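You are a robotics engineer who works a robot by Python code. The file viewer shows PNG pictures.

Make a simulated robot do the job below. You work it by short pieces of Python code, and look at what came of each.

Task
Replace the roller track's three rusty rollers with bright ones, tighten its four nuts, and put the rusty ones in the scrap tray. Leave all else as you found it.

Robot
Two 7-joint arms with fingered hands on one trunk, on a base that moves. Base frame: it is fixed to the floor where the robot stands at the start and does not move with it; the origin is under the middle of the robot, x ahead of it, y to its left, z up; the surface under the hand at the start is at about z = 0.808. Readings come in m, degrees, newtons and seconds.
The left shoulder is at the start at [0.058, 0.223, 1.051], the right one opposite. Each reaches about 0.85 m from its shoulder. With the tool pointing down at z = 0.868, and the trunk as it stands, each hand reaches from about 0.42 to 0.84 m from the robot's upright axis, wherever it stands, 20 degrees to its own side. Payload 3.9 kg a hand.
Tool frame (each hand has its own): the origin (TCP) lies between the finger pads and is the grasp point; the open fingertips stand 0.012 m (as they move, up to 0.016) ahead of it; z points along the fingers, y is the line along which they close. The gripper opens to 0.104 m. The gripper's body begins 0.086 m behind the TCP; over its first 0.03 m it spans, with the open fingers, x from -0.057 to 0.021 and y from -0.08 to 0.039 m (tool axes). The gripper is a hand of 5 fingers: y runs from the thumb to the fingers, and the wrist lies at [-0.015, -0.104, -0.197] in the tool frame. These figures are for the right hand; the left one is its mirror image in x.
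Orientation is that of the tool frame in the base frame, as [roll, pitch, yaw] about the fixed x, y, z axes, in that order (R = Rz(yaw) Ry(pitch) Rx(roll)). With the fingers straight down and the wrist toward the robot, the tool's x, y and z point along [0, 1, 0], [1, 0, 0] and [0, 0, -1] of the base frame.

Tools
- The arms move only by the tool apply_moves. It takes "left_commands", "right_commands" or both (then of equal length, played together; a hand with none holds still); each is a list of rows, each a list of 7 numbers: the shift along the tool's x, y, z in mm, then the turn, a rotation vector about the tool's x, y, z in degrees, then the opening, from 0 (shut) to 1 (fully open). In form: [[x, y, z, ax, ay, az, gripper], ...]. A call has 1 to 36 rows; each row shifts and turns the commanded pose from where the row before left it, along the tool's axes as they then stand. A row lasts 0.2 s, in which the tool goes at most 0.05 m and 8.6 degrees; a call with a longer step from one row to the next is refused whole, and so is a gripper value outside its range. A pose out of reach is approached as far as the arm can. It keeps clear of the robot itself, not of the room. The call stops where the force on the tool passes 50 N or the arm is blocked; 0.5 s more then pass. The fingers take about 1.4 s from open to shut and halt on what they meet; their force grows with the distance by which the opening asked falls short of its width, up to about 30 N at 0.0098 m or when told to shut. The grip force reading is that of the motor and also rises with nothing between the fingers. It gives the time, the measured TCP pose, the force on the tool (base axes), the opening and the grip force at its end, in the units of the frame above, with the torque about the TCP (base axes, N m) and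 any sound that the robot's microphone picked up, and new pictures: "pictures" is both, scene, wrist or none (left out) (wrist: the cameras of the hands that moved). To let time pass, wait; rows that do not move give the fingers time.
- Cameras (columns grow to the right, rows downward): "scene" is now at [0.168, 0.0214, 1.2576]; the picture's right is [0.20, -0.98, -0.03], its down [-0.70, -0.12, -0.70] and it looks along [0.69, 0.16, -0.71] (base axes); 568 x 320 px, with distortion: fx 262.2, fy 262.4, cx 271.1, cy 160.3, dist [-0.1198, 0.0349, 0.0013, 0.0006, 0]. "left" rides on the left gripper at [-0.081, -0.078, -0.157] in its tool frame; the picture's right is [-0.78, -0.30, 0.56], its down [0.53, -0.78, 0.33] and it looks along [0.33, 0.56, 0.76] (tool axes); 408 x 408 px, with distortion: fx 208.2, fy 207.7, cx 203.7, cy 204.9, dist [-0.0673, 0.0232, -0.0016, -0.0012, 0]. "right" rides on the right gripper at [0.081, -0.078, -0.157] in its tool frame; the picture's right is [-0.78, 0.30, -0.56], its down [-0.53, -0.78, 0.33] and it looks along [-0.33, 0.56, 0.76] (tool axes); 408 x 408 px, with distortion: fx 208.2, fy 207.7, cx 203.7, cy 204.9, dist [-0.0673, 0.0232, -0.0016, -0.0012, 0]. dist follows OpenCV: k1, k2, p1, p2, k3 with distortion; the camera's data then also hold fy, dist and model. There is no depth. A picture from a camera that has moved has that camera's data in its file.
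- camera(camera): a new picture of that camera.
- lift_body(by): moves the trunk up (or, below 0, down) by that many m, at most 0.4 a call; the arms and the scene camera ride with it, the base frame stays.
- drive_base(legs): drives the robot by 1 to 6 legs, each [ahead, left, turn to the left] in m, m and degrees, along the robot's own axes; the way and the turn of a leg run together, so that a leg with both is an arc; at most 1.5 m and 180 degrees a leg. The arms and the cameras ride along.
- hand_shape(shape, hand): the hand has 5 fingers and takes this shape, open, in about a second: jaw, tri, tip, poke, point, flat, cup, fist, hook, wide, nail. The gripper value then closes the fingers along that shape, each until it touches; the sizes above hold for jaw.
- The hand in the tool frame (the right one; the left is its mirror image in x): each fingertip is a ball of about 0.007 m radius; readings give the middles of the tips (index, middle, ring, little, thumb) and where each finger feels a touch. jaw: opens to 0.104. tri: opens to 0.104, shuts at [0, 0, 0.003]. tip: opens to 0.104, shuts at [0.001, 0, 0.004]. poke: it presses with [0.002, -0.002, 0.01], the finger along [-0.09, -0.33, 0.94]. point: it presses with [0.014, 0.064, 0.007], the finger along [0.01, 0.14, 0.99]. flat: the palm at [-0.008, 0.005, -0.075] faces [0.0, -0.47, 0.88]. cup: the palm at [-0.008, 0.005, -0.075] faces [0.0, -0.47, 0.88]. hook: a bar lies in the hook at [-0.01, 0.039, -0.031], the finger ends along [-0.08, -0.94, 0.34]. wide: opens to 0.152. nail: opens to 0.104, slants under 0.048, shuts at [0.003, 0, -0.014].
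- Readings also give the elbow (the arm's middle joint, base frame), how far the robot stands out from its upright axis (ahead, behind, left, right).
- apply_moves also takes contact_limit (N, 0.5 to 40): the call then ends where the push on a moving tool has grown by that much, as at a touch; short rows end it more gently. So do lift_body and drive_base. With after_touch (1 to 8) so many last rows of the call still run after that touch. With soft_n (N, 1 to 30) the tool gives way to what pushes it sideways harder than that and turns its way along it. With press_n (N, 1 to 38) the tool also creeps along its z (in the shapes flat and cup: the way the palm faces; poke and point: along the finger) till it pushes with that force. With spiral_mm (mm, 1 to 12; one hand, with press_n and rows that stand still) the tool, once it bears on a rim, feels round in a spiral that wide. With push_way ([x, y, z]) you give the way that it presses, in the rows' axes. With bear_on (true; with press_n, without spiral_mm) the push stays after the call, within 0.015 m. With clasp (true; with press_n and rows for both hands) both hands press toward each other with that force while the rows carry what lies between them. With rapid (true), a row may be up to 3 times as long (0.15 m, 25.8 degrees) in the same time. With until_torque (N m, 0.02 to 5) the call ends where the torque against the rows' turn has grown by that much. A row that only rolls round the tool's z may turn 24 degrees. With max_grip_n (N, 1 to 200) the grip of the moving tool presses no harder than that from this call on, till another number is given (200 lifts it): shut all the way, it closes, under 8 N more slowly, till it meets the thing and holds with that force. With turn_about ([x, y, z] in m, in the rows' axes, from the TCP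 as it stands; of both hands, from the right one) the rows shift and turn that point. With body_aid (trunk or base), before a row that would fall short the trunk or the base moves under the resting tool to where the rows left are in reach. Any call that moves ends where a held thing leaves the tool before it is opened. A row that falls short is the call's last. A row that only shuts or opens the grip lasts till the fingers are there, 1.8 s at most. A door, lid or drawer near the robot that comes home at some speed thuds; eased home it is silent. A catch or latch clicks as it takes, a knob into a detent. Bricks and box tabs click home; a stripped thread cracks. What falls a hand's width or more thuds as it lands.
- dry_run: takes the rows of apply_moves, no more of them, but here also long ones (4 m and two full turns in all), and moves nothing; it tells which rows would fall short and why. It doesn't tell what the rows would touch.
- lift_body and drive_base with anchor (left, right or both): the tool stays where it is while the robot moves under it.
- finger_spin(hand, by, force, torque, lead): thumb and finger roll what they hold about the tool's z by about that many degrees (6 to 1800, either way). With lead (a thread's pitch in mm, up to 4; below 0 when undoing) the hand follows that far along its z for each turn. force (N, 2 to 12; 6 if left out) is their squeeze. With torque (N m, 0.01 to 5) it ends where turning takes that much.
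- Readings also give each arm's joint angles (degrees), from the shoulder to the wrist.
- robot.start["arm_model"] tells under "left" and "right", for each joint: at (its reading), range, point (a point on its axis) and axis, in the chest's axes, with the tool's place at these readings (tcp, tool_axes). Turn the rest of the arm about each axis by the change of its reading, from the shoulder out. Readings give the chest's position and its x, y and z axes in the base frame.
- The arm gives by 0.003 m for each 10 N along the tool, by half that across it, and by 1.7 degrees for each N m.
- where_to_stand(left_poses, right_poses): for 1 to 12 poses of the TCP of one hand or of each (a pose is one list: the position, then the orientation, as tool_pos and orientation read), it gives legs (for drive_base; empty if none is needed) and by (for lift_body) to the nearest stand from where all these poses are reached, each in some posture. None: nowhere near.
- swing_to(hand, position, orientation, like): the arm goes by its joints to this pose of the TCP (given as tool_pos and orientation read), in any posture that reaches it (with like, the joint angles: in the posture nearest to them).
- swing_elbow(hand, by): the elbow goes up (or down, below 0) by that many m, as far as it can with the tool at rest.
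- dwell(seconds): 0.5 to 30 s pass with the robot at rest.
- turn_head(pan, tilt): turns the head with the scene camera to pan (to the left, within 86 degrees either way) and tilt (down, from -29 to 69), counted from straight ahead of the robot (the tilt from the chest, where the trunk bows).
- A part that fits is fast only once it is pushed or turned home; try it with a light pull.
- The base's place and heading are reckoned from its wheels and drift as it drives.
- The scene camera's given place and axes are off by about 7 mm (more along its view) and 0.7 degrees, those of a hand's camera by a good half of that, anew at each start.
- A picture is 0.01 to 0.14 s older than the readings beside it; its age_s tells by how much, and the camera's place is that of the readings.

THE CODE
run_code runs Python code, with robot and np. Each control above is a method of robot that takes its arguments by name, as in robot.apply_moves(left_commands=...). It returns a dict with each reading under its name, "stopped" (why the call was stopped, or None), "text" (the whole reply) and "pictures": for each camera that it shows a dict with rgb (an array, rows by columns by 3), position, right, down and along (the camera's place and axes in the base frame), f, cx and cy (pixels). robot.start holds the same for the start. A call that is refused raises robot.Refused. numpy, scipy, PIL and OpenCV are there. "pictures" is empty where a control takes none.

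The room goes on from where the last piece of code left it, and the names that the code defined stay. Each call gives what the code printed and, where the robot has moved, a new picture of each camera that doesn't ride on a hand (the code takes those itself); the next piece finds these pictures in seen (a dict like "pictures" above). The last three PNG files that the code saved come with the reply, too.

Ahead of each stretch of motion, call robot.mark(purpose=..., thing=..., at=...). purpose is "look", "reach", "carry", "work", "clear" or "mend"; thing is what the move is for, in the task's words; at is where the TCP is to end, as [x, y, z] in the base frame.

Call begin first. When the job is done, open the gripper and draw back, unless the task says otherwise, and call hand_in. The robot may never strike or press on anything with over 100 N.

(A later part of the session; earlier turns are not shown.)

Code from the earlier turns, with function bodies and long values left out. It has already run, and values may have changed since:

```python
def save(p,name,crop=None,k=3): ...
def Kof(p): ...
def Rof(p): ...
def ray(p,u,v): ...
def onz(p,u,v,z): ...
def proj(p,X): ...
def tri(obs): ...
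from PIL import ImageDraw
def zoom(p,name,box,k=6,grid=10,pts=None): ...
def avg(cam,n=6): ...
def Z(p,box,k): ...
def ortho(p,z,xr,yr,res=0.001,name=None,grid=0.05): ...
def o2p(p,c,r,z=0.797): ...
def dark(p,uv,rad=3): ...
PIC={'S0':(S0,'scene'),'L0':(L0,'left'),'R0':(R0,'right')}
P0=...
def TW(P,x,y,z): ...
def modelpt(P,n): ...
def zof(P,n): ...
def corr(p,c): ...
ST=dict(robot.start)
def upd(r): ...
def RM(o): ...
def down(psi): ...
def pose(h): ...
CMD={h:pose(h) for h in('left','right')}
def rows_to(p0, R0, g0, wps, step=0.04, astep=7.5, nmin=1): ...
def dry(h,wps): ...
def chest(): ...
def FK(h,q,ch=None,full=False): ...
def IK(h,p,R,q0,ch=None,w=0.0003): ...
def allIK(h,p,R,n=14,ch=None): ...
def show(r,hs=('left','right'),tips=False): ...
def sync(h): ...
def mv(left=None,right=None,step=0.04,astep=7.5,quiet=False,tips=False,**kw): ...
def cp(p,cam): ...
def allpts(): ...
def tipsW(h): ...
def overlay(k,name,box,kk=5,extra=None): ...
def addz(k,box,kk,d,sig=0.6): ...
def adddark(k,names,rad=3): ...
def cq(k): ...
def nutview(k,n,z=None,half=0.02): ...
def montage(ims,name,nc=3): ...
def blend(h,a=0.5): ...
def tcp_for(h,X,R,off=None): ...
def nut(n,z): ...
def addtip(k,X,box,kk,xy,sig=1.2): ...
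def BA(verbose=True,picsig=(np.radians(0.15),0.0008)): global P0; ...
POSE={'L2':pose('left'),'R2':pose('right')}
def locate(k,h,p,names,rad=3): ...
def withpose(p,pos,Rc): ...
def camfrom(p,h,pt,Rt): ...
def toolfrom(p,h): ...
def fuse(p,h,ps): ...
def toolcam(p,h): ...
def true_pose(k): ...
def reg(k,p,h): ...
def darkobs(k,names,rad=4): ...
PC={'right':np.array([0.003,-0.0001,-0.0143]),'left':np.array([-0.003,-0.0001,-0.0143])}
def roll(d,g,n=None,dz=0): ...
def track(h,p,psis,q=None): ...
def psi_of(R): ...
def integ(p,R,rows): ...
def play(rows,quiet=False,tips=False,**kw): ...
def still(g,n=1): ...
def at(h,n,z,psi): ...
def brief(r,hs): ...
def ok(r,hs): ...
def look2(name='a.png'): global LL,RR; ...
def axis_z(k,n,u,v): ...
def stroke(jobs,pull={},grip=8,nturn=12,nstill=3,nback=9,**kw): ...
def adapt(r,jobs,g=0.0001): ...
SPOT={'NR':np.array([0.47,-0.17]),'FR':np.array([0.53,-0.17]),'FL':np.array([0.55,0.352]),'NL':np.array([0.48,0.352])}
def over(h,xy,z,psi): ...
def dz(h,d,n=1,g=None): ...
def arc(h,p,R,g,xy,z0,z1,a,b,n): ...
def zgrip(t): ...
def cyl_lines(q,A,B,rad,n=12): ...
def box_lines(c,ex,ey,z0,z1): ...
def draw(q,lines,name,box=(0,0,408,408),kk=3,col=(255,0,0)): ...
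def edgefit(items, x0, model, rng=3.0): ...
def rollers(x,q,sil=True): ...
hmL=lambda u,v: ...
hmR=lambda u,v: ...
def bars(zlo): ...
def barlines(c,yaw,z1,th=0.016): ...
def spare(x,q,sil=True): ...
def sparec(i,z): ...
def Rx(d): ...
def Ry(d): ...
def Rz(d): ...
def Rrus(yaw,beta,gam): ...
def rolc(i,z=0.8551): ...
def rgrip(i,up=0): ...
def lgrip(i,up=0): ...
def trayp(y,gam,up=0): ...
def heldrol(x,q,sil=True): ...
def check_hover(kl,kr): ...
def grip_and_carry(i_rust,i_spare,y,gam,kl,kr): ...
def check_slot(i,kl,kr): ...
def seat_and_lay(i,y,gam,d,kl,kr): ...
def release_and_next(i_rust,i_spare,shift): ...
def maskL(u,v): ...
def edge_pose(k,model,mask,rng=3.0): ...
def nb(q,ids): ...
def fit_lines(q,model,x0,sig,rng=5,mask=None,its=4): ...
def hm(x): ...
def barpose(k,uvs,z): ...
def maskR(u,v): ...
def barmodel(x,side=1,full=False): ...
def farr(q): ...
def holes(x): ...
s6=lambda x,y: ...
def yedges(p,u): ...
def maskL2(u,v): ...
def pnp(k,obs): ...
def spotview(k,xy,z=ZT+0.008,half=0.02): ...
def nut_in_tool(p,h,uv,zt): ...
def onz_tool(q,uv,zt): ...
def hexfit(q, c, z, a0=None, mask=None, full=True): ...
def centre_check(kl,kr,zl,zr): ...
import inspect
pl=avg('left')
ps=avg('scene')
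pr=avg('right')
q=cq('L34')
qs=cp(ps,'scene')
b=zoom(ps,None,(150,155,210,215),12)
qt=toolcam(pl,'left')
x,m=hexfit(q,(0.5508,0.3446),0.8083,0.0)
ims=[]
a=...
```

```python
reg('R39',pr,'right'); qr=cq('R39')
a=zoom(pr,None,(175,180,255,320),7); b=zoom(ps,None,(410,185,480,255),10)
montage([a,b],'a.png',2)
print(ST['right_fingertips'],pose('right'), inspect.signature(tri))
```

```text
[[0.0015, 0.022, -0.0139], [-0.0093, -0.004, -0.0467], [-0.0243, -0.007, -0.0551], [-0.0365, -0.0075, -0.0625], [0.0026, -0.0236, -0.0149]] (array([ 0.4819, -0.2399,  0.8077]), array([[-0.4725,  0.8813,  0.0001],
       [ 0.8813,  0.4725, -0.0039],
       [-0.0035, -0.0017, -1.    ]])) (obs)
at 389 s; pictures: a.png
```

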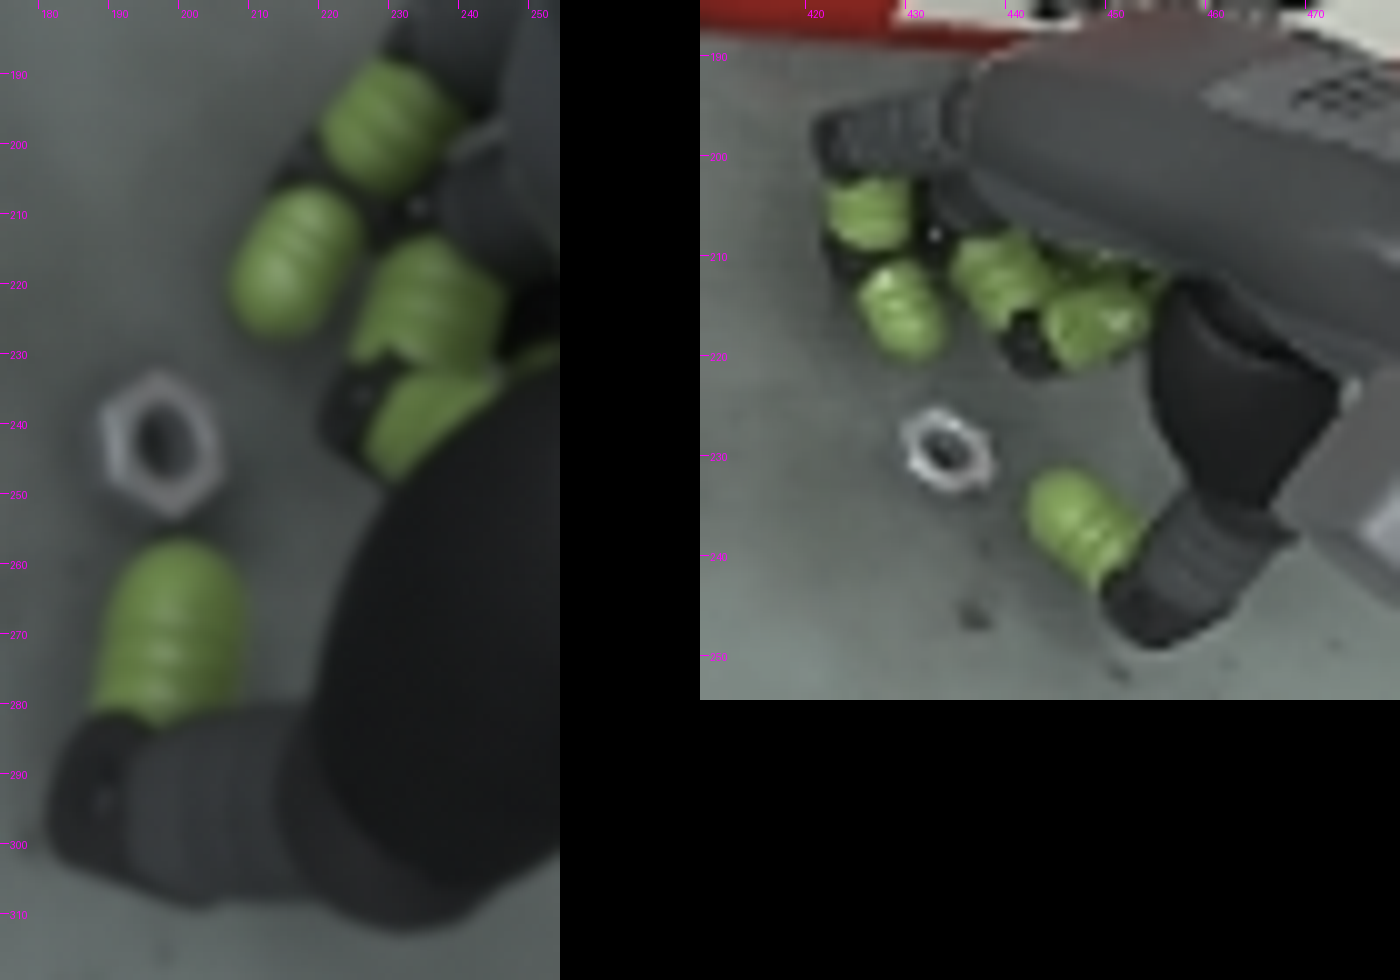

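```python
qtr=toolcam(pr,'right'); p,R=pose('right')
for nm,uv,us in (('itip',(214,221),(430.3,216.8)),('dip',(221,206),(425.5,210)),('pip',(240,188),(426,198)),('ttip',(199.5,266.5),(446,235.5)),('ip',(195,292),(455,244))):
    o,d=ray(qtr,*uv); A=o+d*(0.002-o[0])/d[0]
    o1,d1=ray(qr,*uv); o2,d2=ray(qs,*us)
    t=np.linalg.lstsq(np.stack([d1,-d2],1),o2-o1,rcond=None)[0]; X=(o1+d1*t[0]+o2+d2*t[1])/2
    print(nm,A.round(4),(R.T@(X-p)).round(4),np.linalg.norm(o1+d1*t[0]-o2-d2*t[1]).round(4))
print(proj(qtr,[ST['right_fingertips'][0],ST['right_fingertips'][4]]))
```

```text
itip [ 0.002   0.0204 -0.0146] [ 0.0005  0.0223 -0.0126] 0.0007
dip [ 0.002   0.0365 -0.0184] [ 0.0005  0.0388 -0.0155] 0.0005
pip [ 0.002   0.0475 -0.0413] [-0.0016  0.0528 -0.037 ] 0.001
ttip [ 0.002  -0.0244 -0.0157] [ 0.0016 -0.0242 -0.0151] 0.0001
ip [ 0.002  -0.045  -0.0214] [-0.0007 -0.0446 -0.0168] 0.0014
[[214.3994 220.0839]
 [198.6829 265.3159]]
at 389 s; pictures: none, as the robot has not moved
```

```python
AX={n:modelpt(P0,n)[:2].copy() for n in('NL','NR','FL','FR')}; AX0={n:v.copy() for n,v in AX.items()}
R=down(0); it=np.array([-0.0025,0.0195,-0.0139])
p=np.array([0.5222,0.3438,0])-R@it; p[2]=0.808
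robot.mark(purpose='mend',thing='nut',at=[float(p[0]),float(p[1]),0.7995])
r=mv(left=[(p+[0,0,0.0],R,None,2),(p+[0,0,-0.005],R,None,1)],quiet=True,max_grip_n=6)
r=mv(left=[(p+[0,0,-0.0105],R,None,5)],contact_limit=1.5,tips=True)
pl=avg('left'); zoom(pl,'a.png',(150,190,250,290),9)
```

```text
t 390.8 stopped: stopped in row 3 (left hand): the force on the tool changed by as much as was asked; the commanded pose now lies on the row's line, as far along as the tool got
left tool_pos=[0.5004, 0.3466, 0.8008] orientation=[-179.7, 0.1, 90.2] contact_force=[-0.6, -0.2, 1.0] torque=[0.02, -0.03, 0.0] grip_width=0.0279 grip_force=0.1
  tips [[-0.0015, 0.0204, -0.0138], [0.0089, -0.0042, -0.0464], [0.0247, -0.0068, -0.055], [0.0364, -0.0086, -0.0613], [-0.0026, -0.0219, -0.0146]] q [109.6, 75.9, -111.4, 115.8, 58.1, -52.4, 52.7]
  | left_touch: [[-0.0062, 0.0173, -0.0064], -, -, -, -]
  | left joints allow a turn about the tool's z of: [200.0, -130.0]
  | stopped in row 3 (left hand): the force on the tool changed by as much as was asked; the commanded pose now lies on the row's line, as far along as the tool got
at 391 s; pictures: scene, a.png
```

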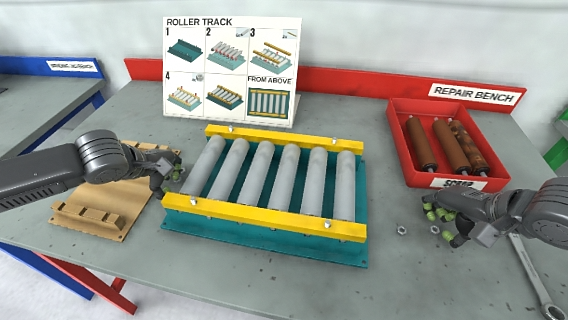

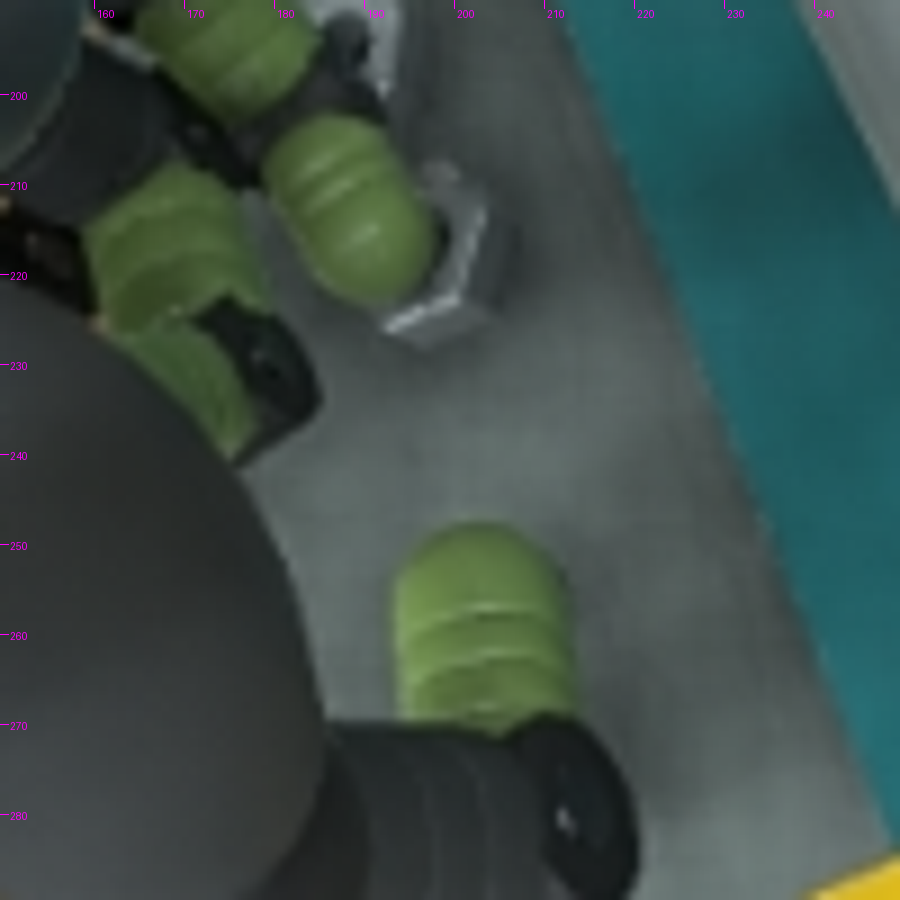

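```python
p0=CMD['left'][0].copy()
robot.mark(purpose='mend',thing='nut',at=[float(p0[0]-0.038),float(p0[1]),0.80])
r=mv(left=[(p0+[-0.038,0.001,0],down(0),None,6)],press_n=2,tips=True)
p0=CMD['left'][0].copy()
robot.mark(purpose='reach',thing='nut',at=[float(p0[0]+0.0205),float(p0[1]),0.806])
r=mv(left=[(p0+[0.001,0,0.006],down(0),None,1),([p0[0]+0.0205,p0[1],0.807],down(0),None,2)])
pl=avg('left'); reg('L35',pl,'left'); a=zoom(pl,None,(150,170,250,290),7); b=ortho(cq('L35'),0.8083,(0.45,0.57),(0.31,0.38),0.00015,None,0.01); montage([a,b],'a.png',2)
```

```text
t 392.5 stopped: None
left tool_pos=[0.4621, 0.3479, 0.8007] orientation=[-179.8, 0.1, 90.2] contact_force=[0.4, -0.6, 2.7] torque=[-0.02, -0.01, 0.0] grip_width=0.0276 grip_force=0.0
  tips [[-0.0025, 0.0212, -0.014], [0.0089, -0.0042, -0.0464], [0.0247, -0.0068, -0.055], [0.0364, -0.0086, -0.0613], [-0.0026, -0.0219, -0.0146]] q [109.1, 82.0, -110.7, 123.2, 55.5, -54.4, 53.7]
  | left_touch: [[-0.0058, 0.0169, -0.006], -, -, -, -]
  | left joints allow a turn about the tool's z of: [210.0, -120.0]
t 393.9 stopped: None
left tool_pos=[0.4857, 0.348, 0.8066] orientation=[-179.9, -0.5, 89.7] contact_force=[0.3, 0.1, 0.5] torque=[-0.02, 0.01, 0.02] grip_width=0.0274 grip_force=0.0
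  | left joints allow a turn about the tool's z of: [200.0, -130.0]
at 394 s; pictures: scene, a.png
```

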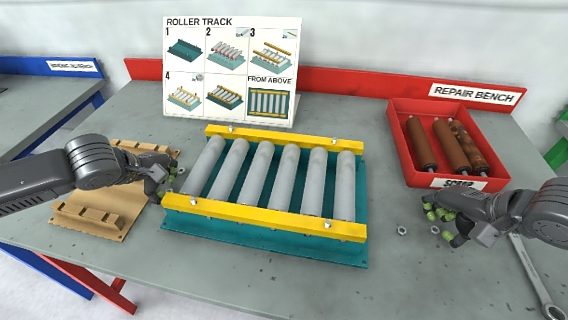

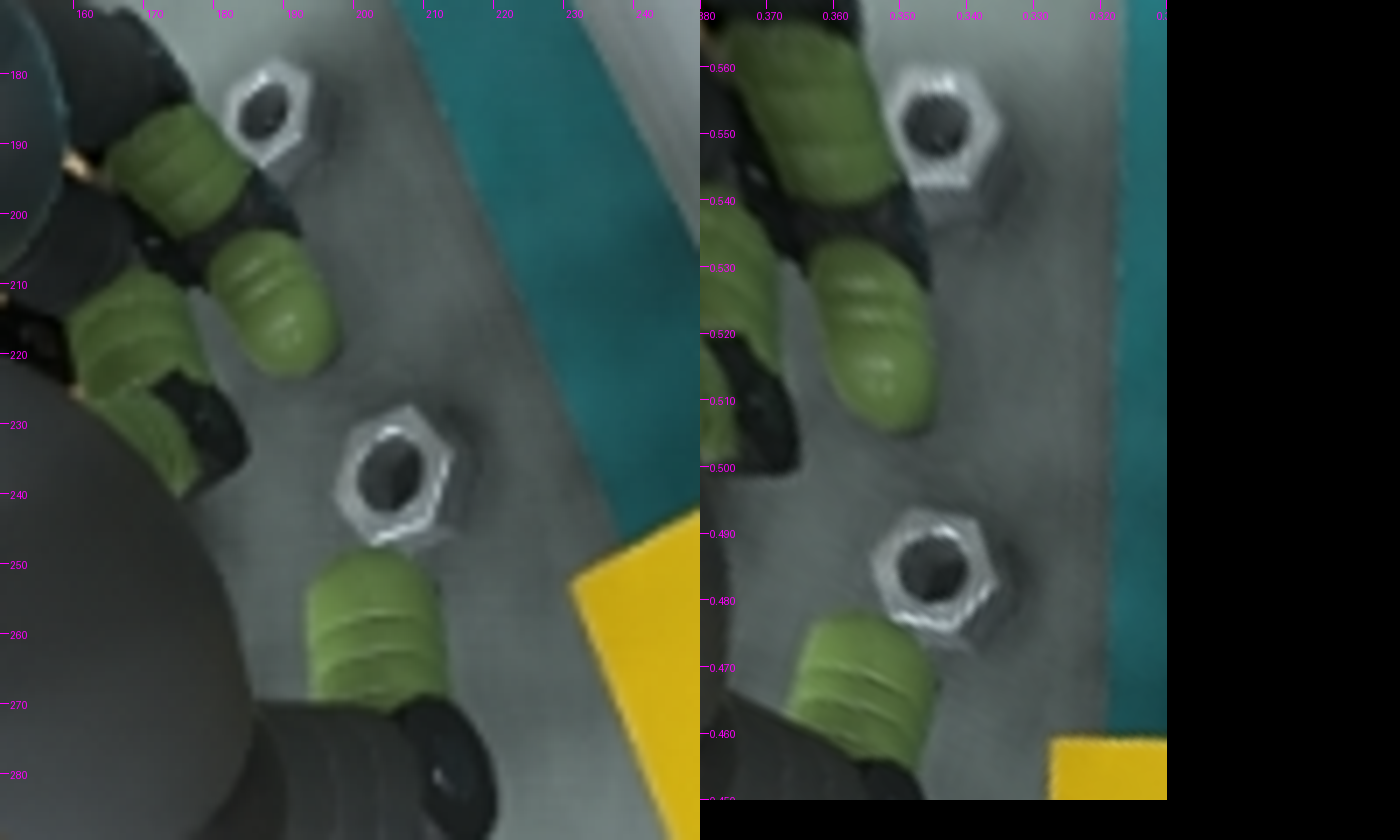

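```python
x,m=hexfit(cq('L35'),(0.4845,0.3450),0.8083,np.radians(-8)); print(x,np.degrees(x[2]))
xr,m=hexfit(cq('R39'),SPOT['FR'],0.8083,np.radians(28)); print(xr,np.degrees(xr[2]))
for h in('left','right'): print(h,pose(h)[0],CMD[h][0],psi_of(CMD[h][1]),pose(h)[0]+pose(h)[1]@PC[h], CMD[h][0]+CMD[h][1]@PC[h])
```

```text
n 38 med 0.4
[ 0.4844  0.345  -0.153 ] -8.766718711475123
n 40 med 0.86
[ 0.4806 -0.2375  0.4863] 27.861218157272447
left [0.4857 0.348  0.8066] [0.4826 0.3479 0.807 ] -1.2722218725854067e-14 [0.4856 0.3449 0.8209] [0.4825 0.3449 0.8213]
right [ 0.4821 -0.2399  0.8077] [ 0.482  -0.2398  0.808 ] 28.00000000000001 [ 0.4806 -0.2372  0.822 ] [ 0.4805 -0.2372  0.8223]
at 394 s; pictures: none, as the robot has not moved
```

```python
def campose(pic,h):
    q0=camfrom(pic,h,np.zeros(3),np.eye(3))
    R=Rof(pic).T@Rof(q0); U,_,V=np.linalg.svd(R); R=U@V
    return np.array(pic['position'])-R@np.array(q0['position']),R
pl=avg('left'); p,R=campose(pl,'left'); print(p,psi_of(R))
qt=toolcam(pl,'left'); zt=p[2]-0.8083
x,m=hexfit(qt,(-0.003,-0.001),zt,np.radians(98)); print(x[:2]*1000,np.degrees(x[2]),PC['left'])
```

```text
[0.4839 0.3468 0.808 ] -0.26499425959194123
n 38 med 0.35
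[-2.0362 -0.0575] 98.11756186240848 [-0.003  -0.0001 -0.0143]
at 394 s; pictures: none, as the robot has not moved
```

```python
pL,RL=over('left',(0.4836,0.3452),0.796,-8.5); pR,RR_=over('right',(0.4806,-0.2373),0.796,28)
robot.mark(purpose='reach',thing='nuts',at=[float(v) for v in pR])
r=mv(left=[(pL,RL,None,3)],right=[(pR,RR_,None,3)],quiet=True)
brief(r,('left','right'))
r=play({'left':still(0.26,4),'right':still(0.26,4)},press_n=3,quiet=True); brief(r,('left','right'))
r=play({'left':still(0,3),'right':still(0,3)},press_n=3,max_grip_n=5,quiet=True); brief(r,('left','right'))
look2()
```

```text
t 395 
  l pos [0.4846, 0.3485, 0.7968] F None T [-0.01, 0.03, -0.01] w 0.0273 gf 0.1 touch []
  r pos [0.4846, -0.2413, 0.7954] F None T [-0.03, 0.04, -0.01] w 0.0276 gf 0.0 touch []
t 396 
  l pos [0.4848, 0.3488, 0.7935] F [0.39, 0.28, 1.2] T [-0.01, -0.03, 0.02] w 0.0274 gf 0.2 touch [[-0.0067, 0.0159, -0.0066]]
  r pos [0.4832, -0.2401, 0.7919] F [0.28, -0.11, 1.24] T [0.01, 0.03, 0.03] w 0.0277 gf 0.1 touch [[0.0063, 0.0156, -0.0073], [0.0019, -0.0204, -0.0072]]
t 398 
  l pos [0.4859, 0.3494, 0.7936] F [0.89, 0.32, 2.64] T [-0.01, -0.06, -0.05] w 0.0140 gf 4.8 touch [[-0.0025, 0.0115, -0.0106], [-0.0027, -0.009, -0.0148]]
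  r pos [0.4815, -0.2403, 0.792] F [0.79, 0.32, 2.29] T [0.04, -0.03, 0.01] w 0.0149 gf 5.3 touch [[0.003, 0.0114, -0.0114], [0.0022, -0.0093, -0.0149]]
at 398 s; pictures: scene, a.png
```

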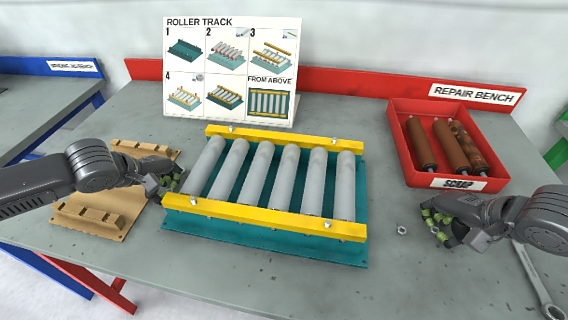

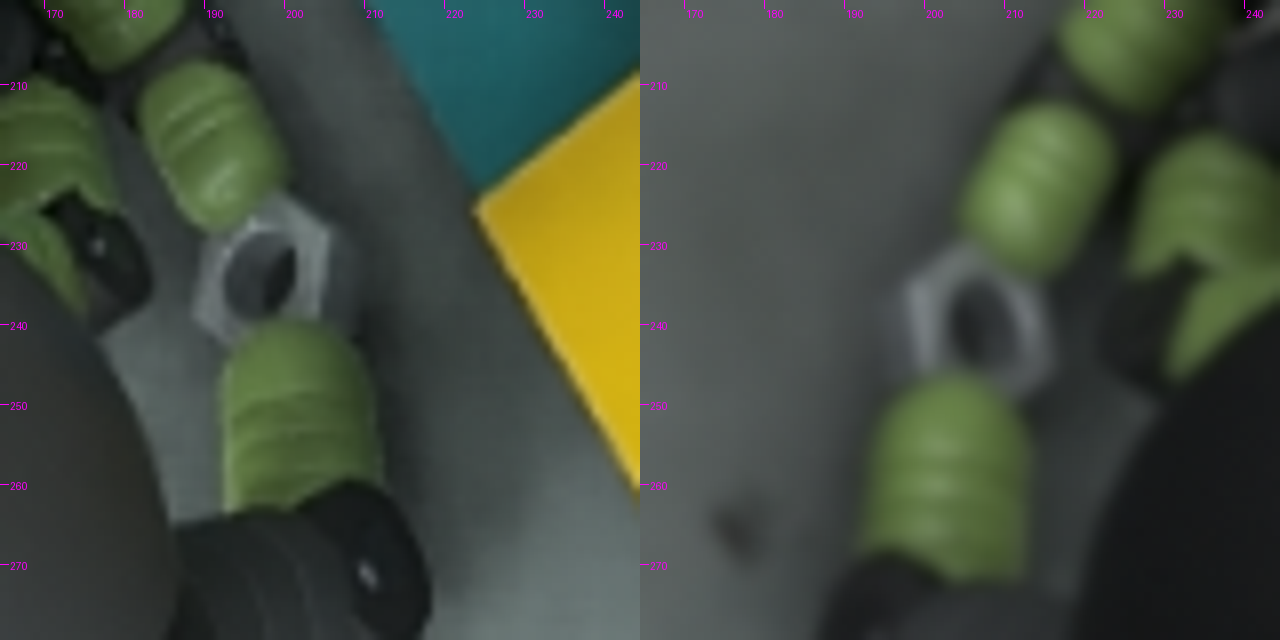

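```python
def plan(h,n,psi,zh=0.893):
    p,R=CMD[h]; a=psi_of(R); pe,Re=at(h,n,zh,psi)
    w=[(p+[0,0,0.016],None,0,2),(p+[0,0,0.045],None,0,1),(np.array([p[0],p[1],0.885]),down(a+(psi-a)*.1),0,2)]
    m1=p+(pe-p)*0.2; m1[2]=0.912; m2=p+(pe-p)*0.85; m2[2]=0.912
    w+=[(m1,down(a+(psi-a)*.3),0,2),(m2,down(a+(psi-a)*.9),0,6),(pe,Re,0,3)]
    return w
wl=plan('left','NL',55); wr=plan('right','FR',88)
dry('left',wl+[(*at('left','NL',0.874,-91),0)]); dry('right',wr+[(*at('right','FR',0.874,-55),0)])
```

```text
at 398 s; pictures: scene
```

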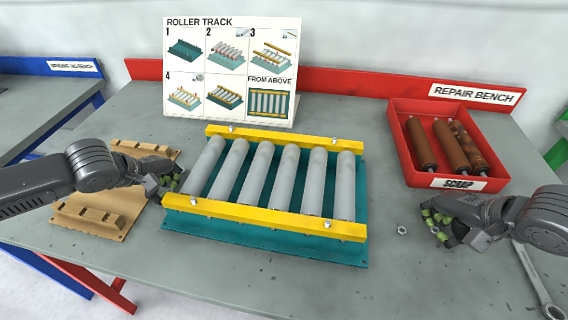

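```python
print(dry('left',wl+[(*at('left','NL',0.874,-20),0),(*at('left','NL',0.874,-91),0)])); print(dry('right',wr+[(*at('right','FR',0.874,15),0),(*at('right','FR',0.874,-55),0)]))
print(np.round(rows_to(*CMD['left'],0,wl,0.04,7.5),1)); print(np.round(rows_to(*CMD['right'],0,wr,0.04,7.5),1))
```

```text
every row is in reach
left fingertips at the last pose, as now bent (base frame): [[0.419, 0.222, 0.886], [0.432, 0.239, 0.923], [0.448, 0.241, 0.931], [0.459, 0.242, 0.937], [0.42, 0.25, 0.888]]
every row is in reach
right fingertips at the last pose, as now bent (base frame): [[0.643, -0.032, 0.888], [0.623, -0.024, 0.926], [0.608, -0.03, 0.934], [0.599, -0.036, 0.939], [0.626, -0.008, 0.889]]
[[  0.1   0.   -8.    0.    0.    0.    0. ]
 [  0.1   0.   -8.    0.    0.    0.    0. ]
 [  0.2   0.2 -29.    0.    0.    0.    0. ]
 [  0.2   0.1 -23.2   0.2  -0.2  -3.2   0. ]
 [  0.1   0.1 -23.2   0.2  -0.2  -3.2   0. ]
 [-11.5  -6.5 -13.5  -0.    0.   -6.3   0. ]
 [-10.7  -7.7 -13.5  -0.    0.   -6.3   0. ]
 [-10.6  -9.6  -0.    0.    0.   -6.3   0. ]
 [ -9.5 -10.7  -0.    0.    0.   -6.3   0. ]
 [ -8.2 -11.6  -0.    0.    0.   -6.3   0. ]
 [ -6.9 -12.5  -0.    0.    0.   -6.3   0. ]
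 [ -5.5 -13.2  -0.    0.    0.   -6.3   0. ]
 [ -4.  -13.7  -0.    0.    0.   -6.3   0. ]
 [ -1.1  -6.5   6.3   0.    0.   -2.1   0. ]
 [ -0.9  -6.5   6.3   0.    0.   -2.1   0. ]
 [ -0.7  -6.6   6.3   0.    0.   -2.1   0. ]]
[[ -0.   -0.   -8.    0.    0.    0.    0. ]
 [ -0.   -0.   -8.    0.    0.    0.    0. ]
 [ -0.1  -0.1 -29.    0.    0.    0.    0. ]
 [ -0.1  -0.1 -24.   -0.1   0.1  -3.    0. ]
 [ -0.   -0.  -24.   -0.1   0.1  -3.    0. ]
 [  9.6  25.3 -13.5  -0.    0.   -6.    0. ]
 [  6.9  26.1 -13.5  -0.    0.   -6.    0. ]
 [  4.5  28.9   0.   -0.    0.   -6.    0. ]
 [  1.4  29.3   0.   -0.    0.   -6.    0. ]
 [ -1.6  29.2   0.   -0.    0.   -6.    0. ]
 [ -4.7  28.9   0.   -0.    0.   -6.    0. ]
 [ -7.6  28.3   0.   -0.    0.   -6.    0. ]
 [-10.5  27.3   0.   -0.    0.   -6.    0. ]
 [ -6.1  12.    6.3   0.    0.   -2.    0. ]
 [ -6.6  11.8   6.3   0.    0.   -2.    0. ]
 [ -7.   11.6   6.3   0.    0.   -2.    0. ]]
at 398 s; pictures: scene
```

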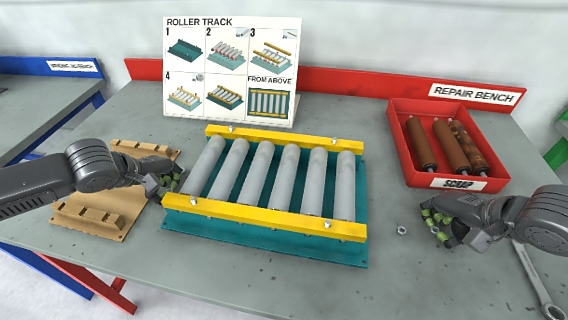

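```python
robot.mark(purpose='carry',thing='nuts',at=[float(v) for v in wr[-1][0]])
r=mv(left=wl+[(wl[-1][0],None,0,2)],right=wr+[(wr[-1][0],None,0,2)],quiet=True,max_grip_n=6); brief(r,('left','right'))
pl=avg('left'); pr=avg('right'); reg('L36',pl,'left'); reg('R40',pr,'right')
def studpts(n):
    return np.array([[AX[n][0]+0.005*np.cos(t),AX[n][1]+0.005*np.sin(t),z] for z in(0.8785,0.8905) for t in np.linspace(0,2*np.pi,13)[:-1]])
montage([zoom(pl,None,(165,205,245,295),8,pts=proj(cq('L36'),studpts('NL'))),zoom(pr,None,(160,210,240,300),8,pts=proj(cq('R40'),studpts('FR')))],'a.png',2)
montage([zoom(pl,None,(0,0,408,408),2,grid=0),zoom(pr,None,(0,0,408,408),2,grid=0)],'b.png',2)
```

```text
t 402 
  l pos [0.4172, 0.2369, 0.8912] F [0.09, -0.11, -0.05] T [-0.01, -0.02, -0.01] w 0.0123 gf 6.3 touch [[-0.0016, 0.0071, -0.0117], [-0.0033, -0.0087, -0.0137]]
  r pos [0.639, -0.0204, 0.893] F [0.31, 0.19, 0.01] T [-0.01, 0.03, -0.03] w 0.0131 gf 6.1 touch [[0.0013, 0.0076, -0.0113], [0.0016, -0.0094, -0.0145]]
at 403 s; pictures: scene, a.png, b.png
```

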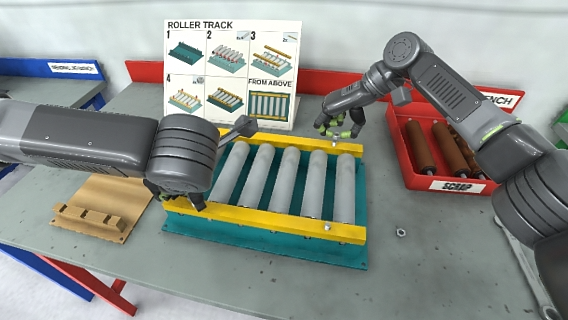

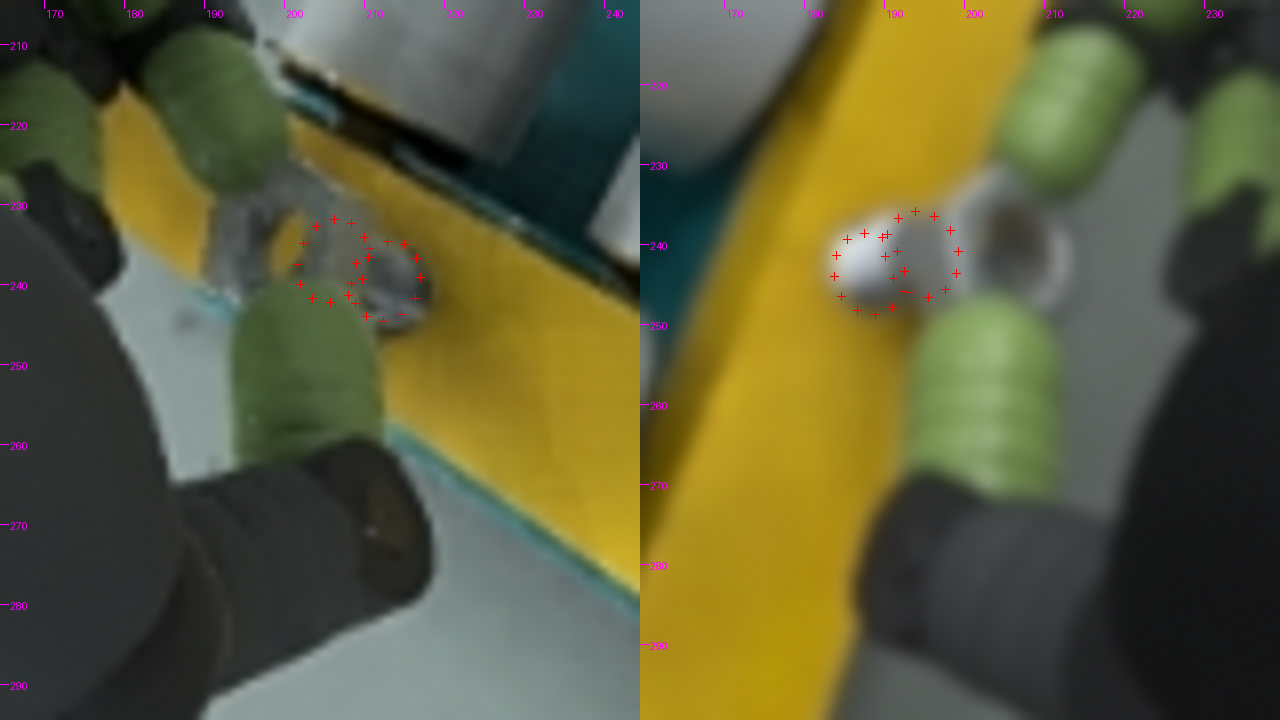

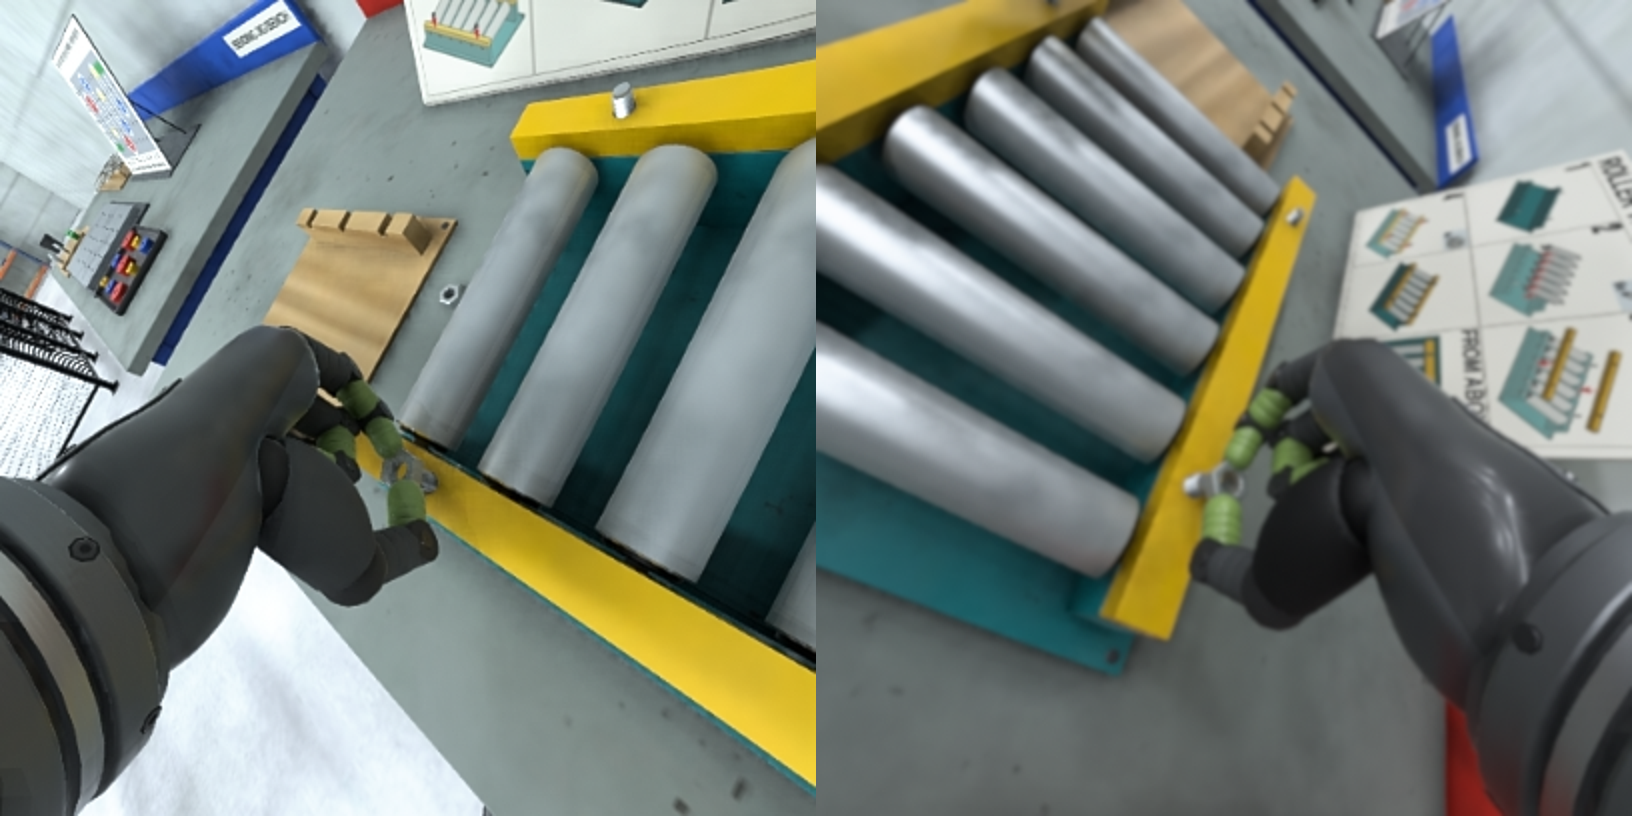

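```python
def enh(p,box,k=16,pts=None):
    a=p['rgb'].astype(float); s=a[box[1]:box[3],box[0]:box[2]]
    lo,hi=np.percentile(s,1),np.percentile(s,99.5); return zoom(np.clip((a-lo)/(hi-lo)*255,0,255).astype(np.uint8),None,box,k,grid=5,pts=pts)
def nutpts(c,z,a=np.pi/2):
    V=[[c[0]+0.0096*np.cos(a+np.pi/6+i*np.pi/3),c[1]+0.0096*np.sin(a+np.pi/6+i*np.pi/3),z] for i in range(6)]
    return np.array(V+[[c[0]+0.005*np.cos(t),c[1]+0.005*np.sin(t),z] for t in np.linspace(0,2*np.pi,9)[:-1]])
ims=[]
NUT={}
for h,pic,k,n,box in(('left',pl,'L36','NL',(183,215,223,255)),('right',pr,'R40','FR',(178,222,218,262))):
    qt=toolcam(pic,h); x,m=hexfit(qt,(PC[h][0]*.7,-0.001),-0.015,np.pi/2); print(h,x[:2]*1000,np.degrees(x[2])); NUT[h]=np.array([x[0],x[1],-0.015])
    p,R=POSE[k]; print(' nut world',p+R@NUT[h],AX[n],'cmd',CMD[h][0]+CMD[h][1]@NUT[h],campose(pic,h)[0],p)
    ims.append(enh(pic,box,17,np.vstack([proj(qt,nutpts(x,-0.015,x[2])),proj(cq(k),studpts(n)[:12])])))
montage(ims,'a.png',2)
```

```text
n 31 med 1.23
left [0.1814 0.363 ] 101.88274683438647
 nut world [0.4173 0.2373 0.9062] [0.4197 0.2352] cmd [0.4173 0.2374 0.908 ] [0.418  0.2348 0.8915] [0.4172 0.2369 0.8912]
n 33 med 0.72
right [ 4.0011 -0.907 ] 86.09780725322963
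 nut world [ 0.6349 -0.0212  0.908 ] [ 0.6337 -0.0189] cmd [ 0.6326 -0.0197  0.908 ] [ 0.6384 -0.0202  0.8928] [ 0.639  -0.0204  0.893 ]
at 403 s; pictures: a.png
```

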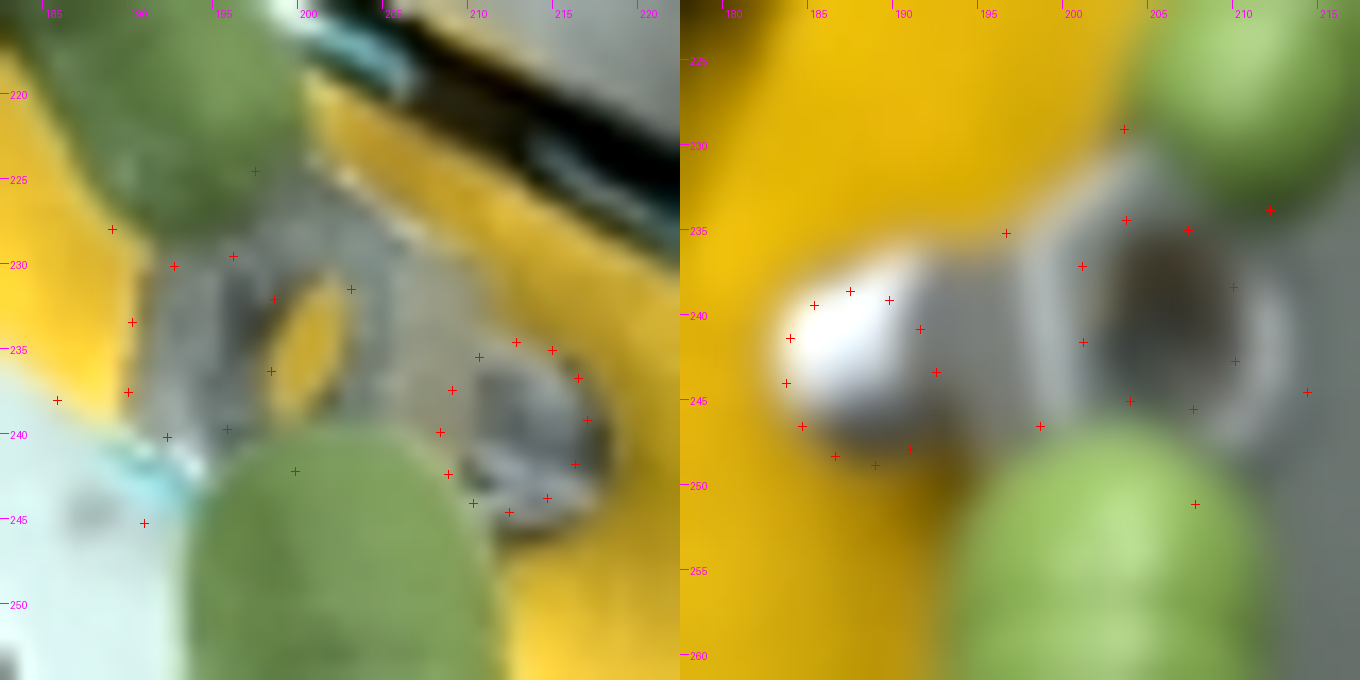

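```python
NUT['left']=onz_tool(toolcam(pl,'left'),(197.7,234.1),-0.015); print(NUT)
W={}
for h,pic,k,n in(('left',pl,'L36','NL'),('right',pr,'R40','FR')):
    q=cq(k); qt=toolcam(pic,h)
    R=Rof(q).T@Rof(qt); p=q['position']-R@qt['position']
    X=p+R@NUT[h]; e=AX[n]-X[:2]; print(h,p,X,e*1000)
    W[h]=[(CMD[h][0]+[e[0],e[1],0.8865-p[2]],None,0,2)]; W[h].append((W[h][0][0],None,0,2))
r=mv(**W,quiet=True); brief(r,W)
pl=avg('left'); pr=avg('right'); reg('L37',pl,'left'); reg('R41',pr,'right')
def gap(h,pic,k,n,box):
    q=cq(k); qt=toolcam(pic,h)
    R=Rof(q).T@Rof(qt); p=q['position']-R@qt['position']
    X=p+R@NUT[h]; print(h,p.round(4),CMD[h][0].round(4),X.round(4),((AX[n]-X[:2])*1000).round(1))
    return enh(pic,box,17,np.vstack([proj(qt,nutpts(NUT[h],-0.015)),proj(q,studpts(n)[:12])]))
BOX={'left':(183,215,223,255),'right':(178,222,218,262)}
montage([gap('left',pl,'L37','NL',BOX['left']),gap('right',pr,'R41','FR',BOX['right'])],'a.png',2)
```

```text
{'left': array([-0.0033, -0.0008, -0.015 ]), 'right': array([ 0.004 , -0.0009, -0.015 ])}
left [0.4176 0.2359 0.8913] [0.4199 0.2333 0.9063] [-0.1866  1.8594]
right [ 0.6387 -0.0203  0.8929] [ 0.6347 -0.0211  0.9079] [-1.0226  2.1814]
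t 404 
  l pos [0.4163, 0.2385, 0.8863] F [0.27, -0.24, -0.35] T [0.02, -0.01, 0.0] w 0.0123 gf 5.6 touch [[-0.002, 0.0081, -0.0118], [-0.0025, -0.0079, -0.0142]]
  r pos [0.6381, -0.0181, 0.8842] F [-0.16, -0.04, -0.19] T [0.02, 0.02, 0.02] w 0.0131 gf 6.1 touch [[0.0009, 0.0082, -0.0103], [0.0012, -0.0093, -0.0138]]
left [0.4161 0.2378 0.8867] [0.4171 0.2388 0.8882] [0.4184 0.2352 0.9017] [ 1.2 -0. ]
right [ 0.6382 -0.0177  0.8851] [ 0.6356 -0.0167  0.8866] [ 0.6342 -0.0185  0.9001] [-0.5 -0.4]
at 404 s; pictures: scene, a.png
```

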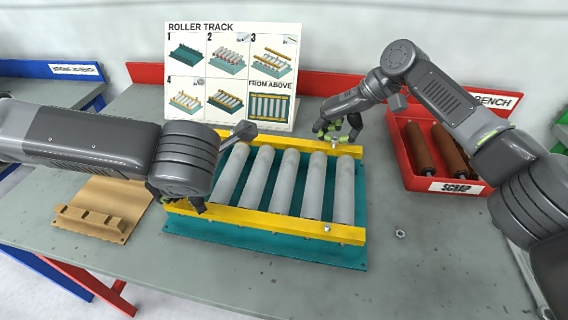

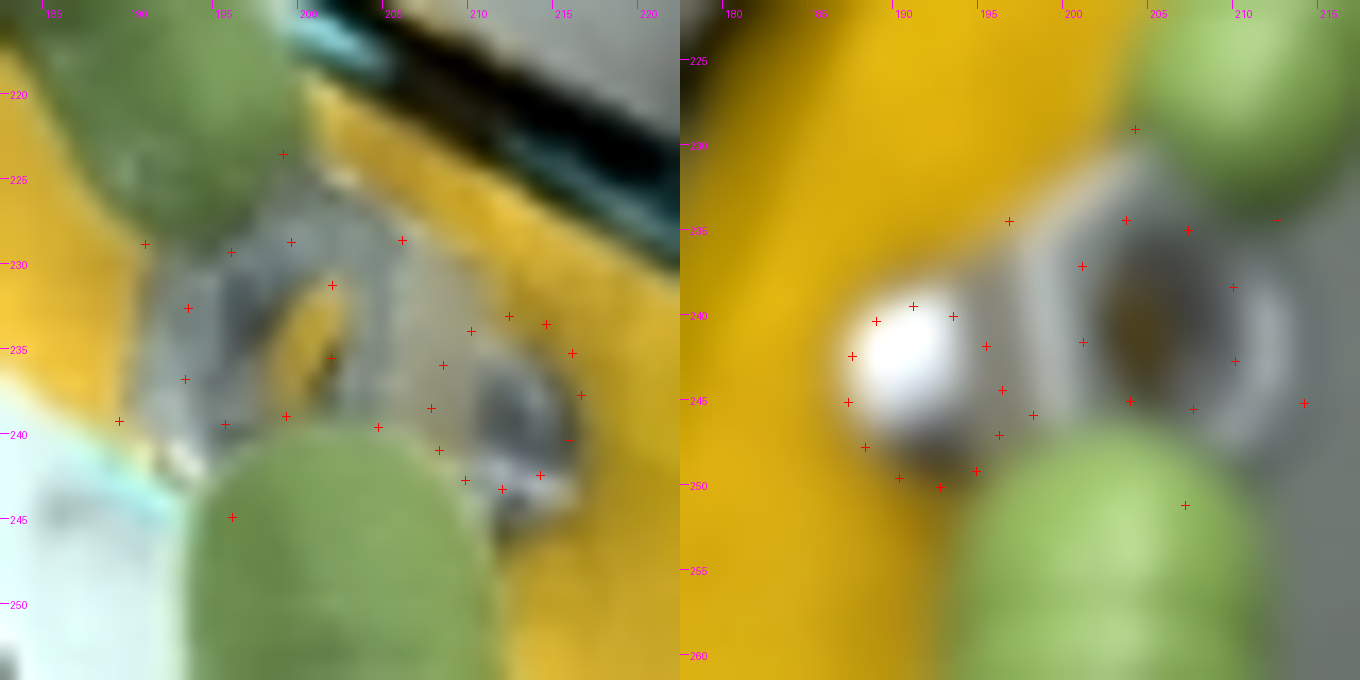

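```python
q=cq('L37'); print(onz(q,212,240.2,0.8785), onz(cq('L36'),213.2,240.6,0.8785))
a=zoom(pl,None,(195,222,230,257),20,grid=5)
b=zoom(pl,None,(290,30,330,70),17,grid=5,pts=proj(q,studpts('FL')))
montage([a,b],'a.png',2)
bar=[[0.4197+s*0.013,y,0.8785] for s in(-1,1) for y in np.linspace(0.05,0.298,12)]
cy,sy=np.cos(P0['yaw']),np.sin(P0['yaw'])
bar=[[AX['NL'][0]+s*0.013*cy-t*sy,AX['NL'][1]+s*0.013*sy+t*cy,0.8785] for s in(-1,1) for t in np.linspace(-0.12,0.066,16)]
zoom(pl,'b.png',(160,190,330,350),6,pts=proj(q,bar))
```

```text
[0.4179 0.2344 0.8785] [0.4191 0.2341 0.8785]
at 404 s; pictures: a.png, b.png
```

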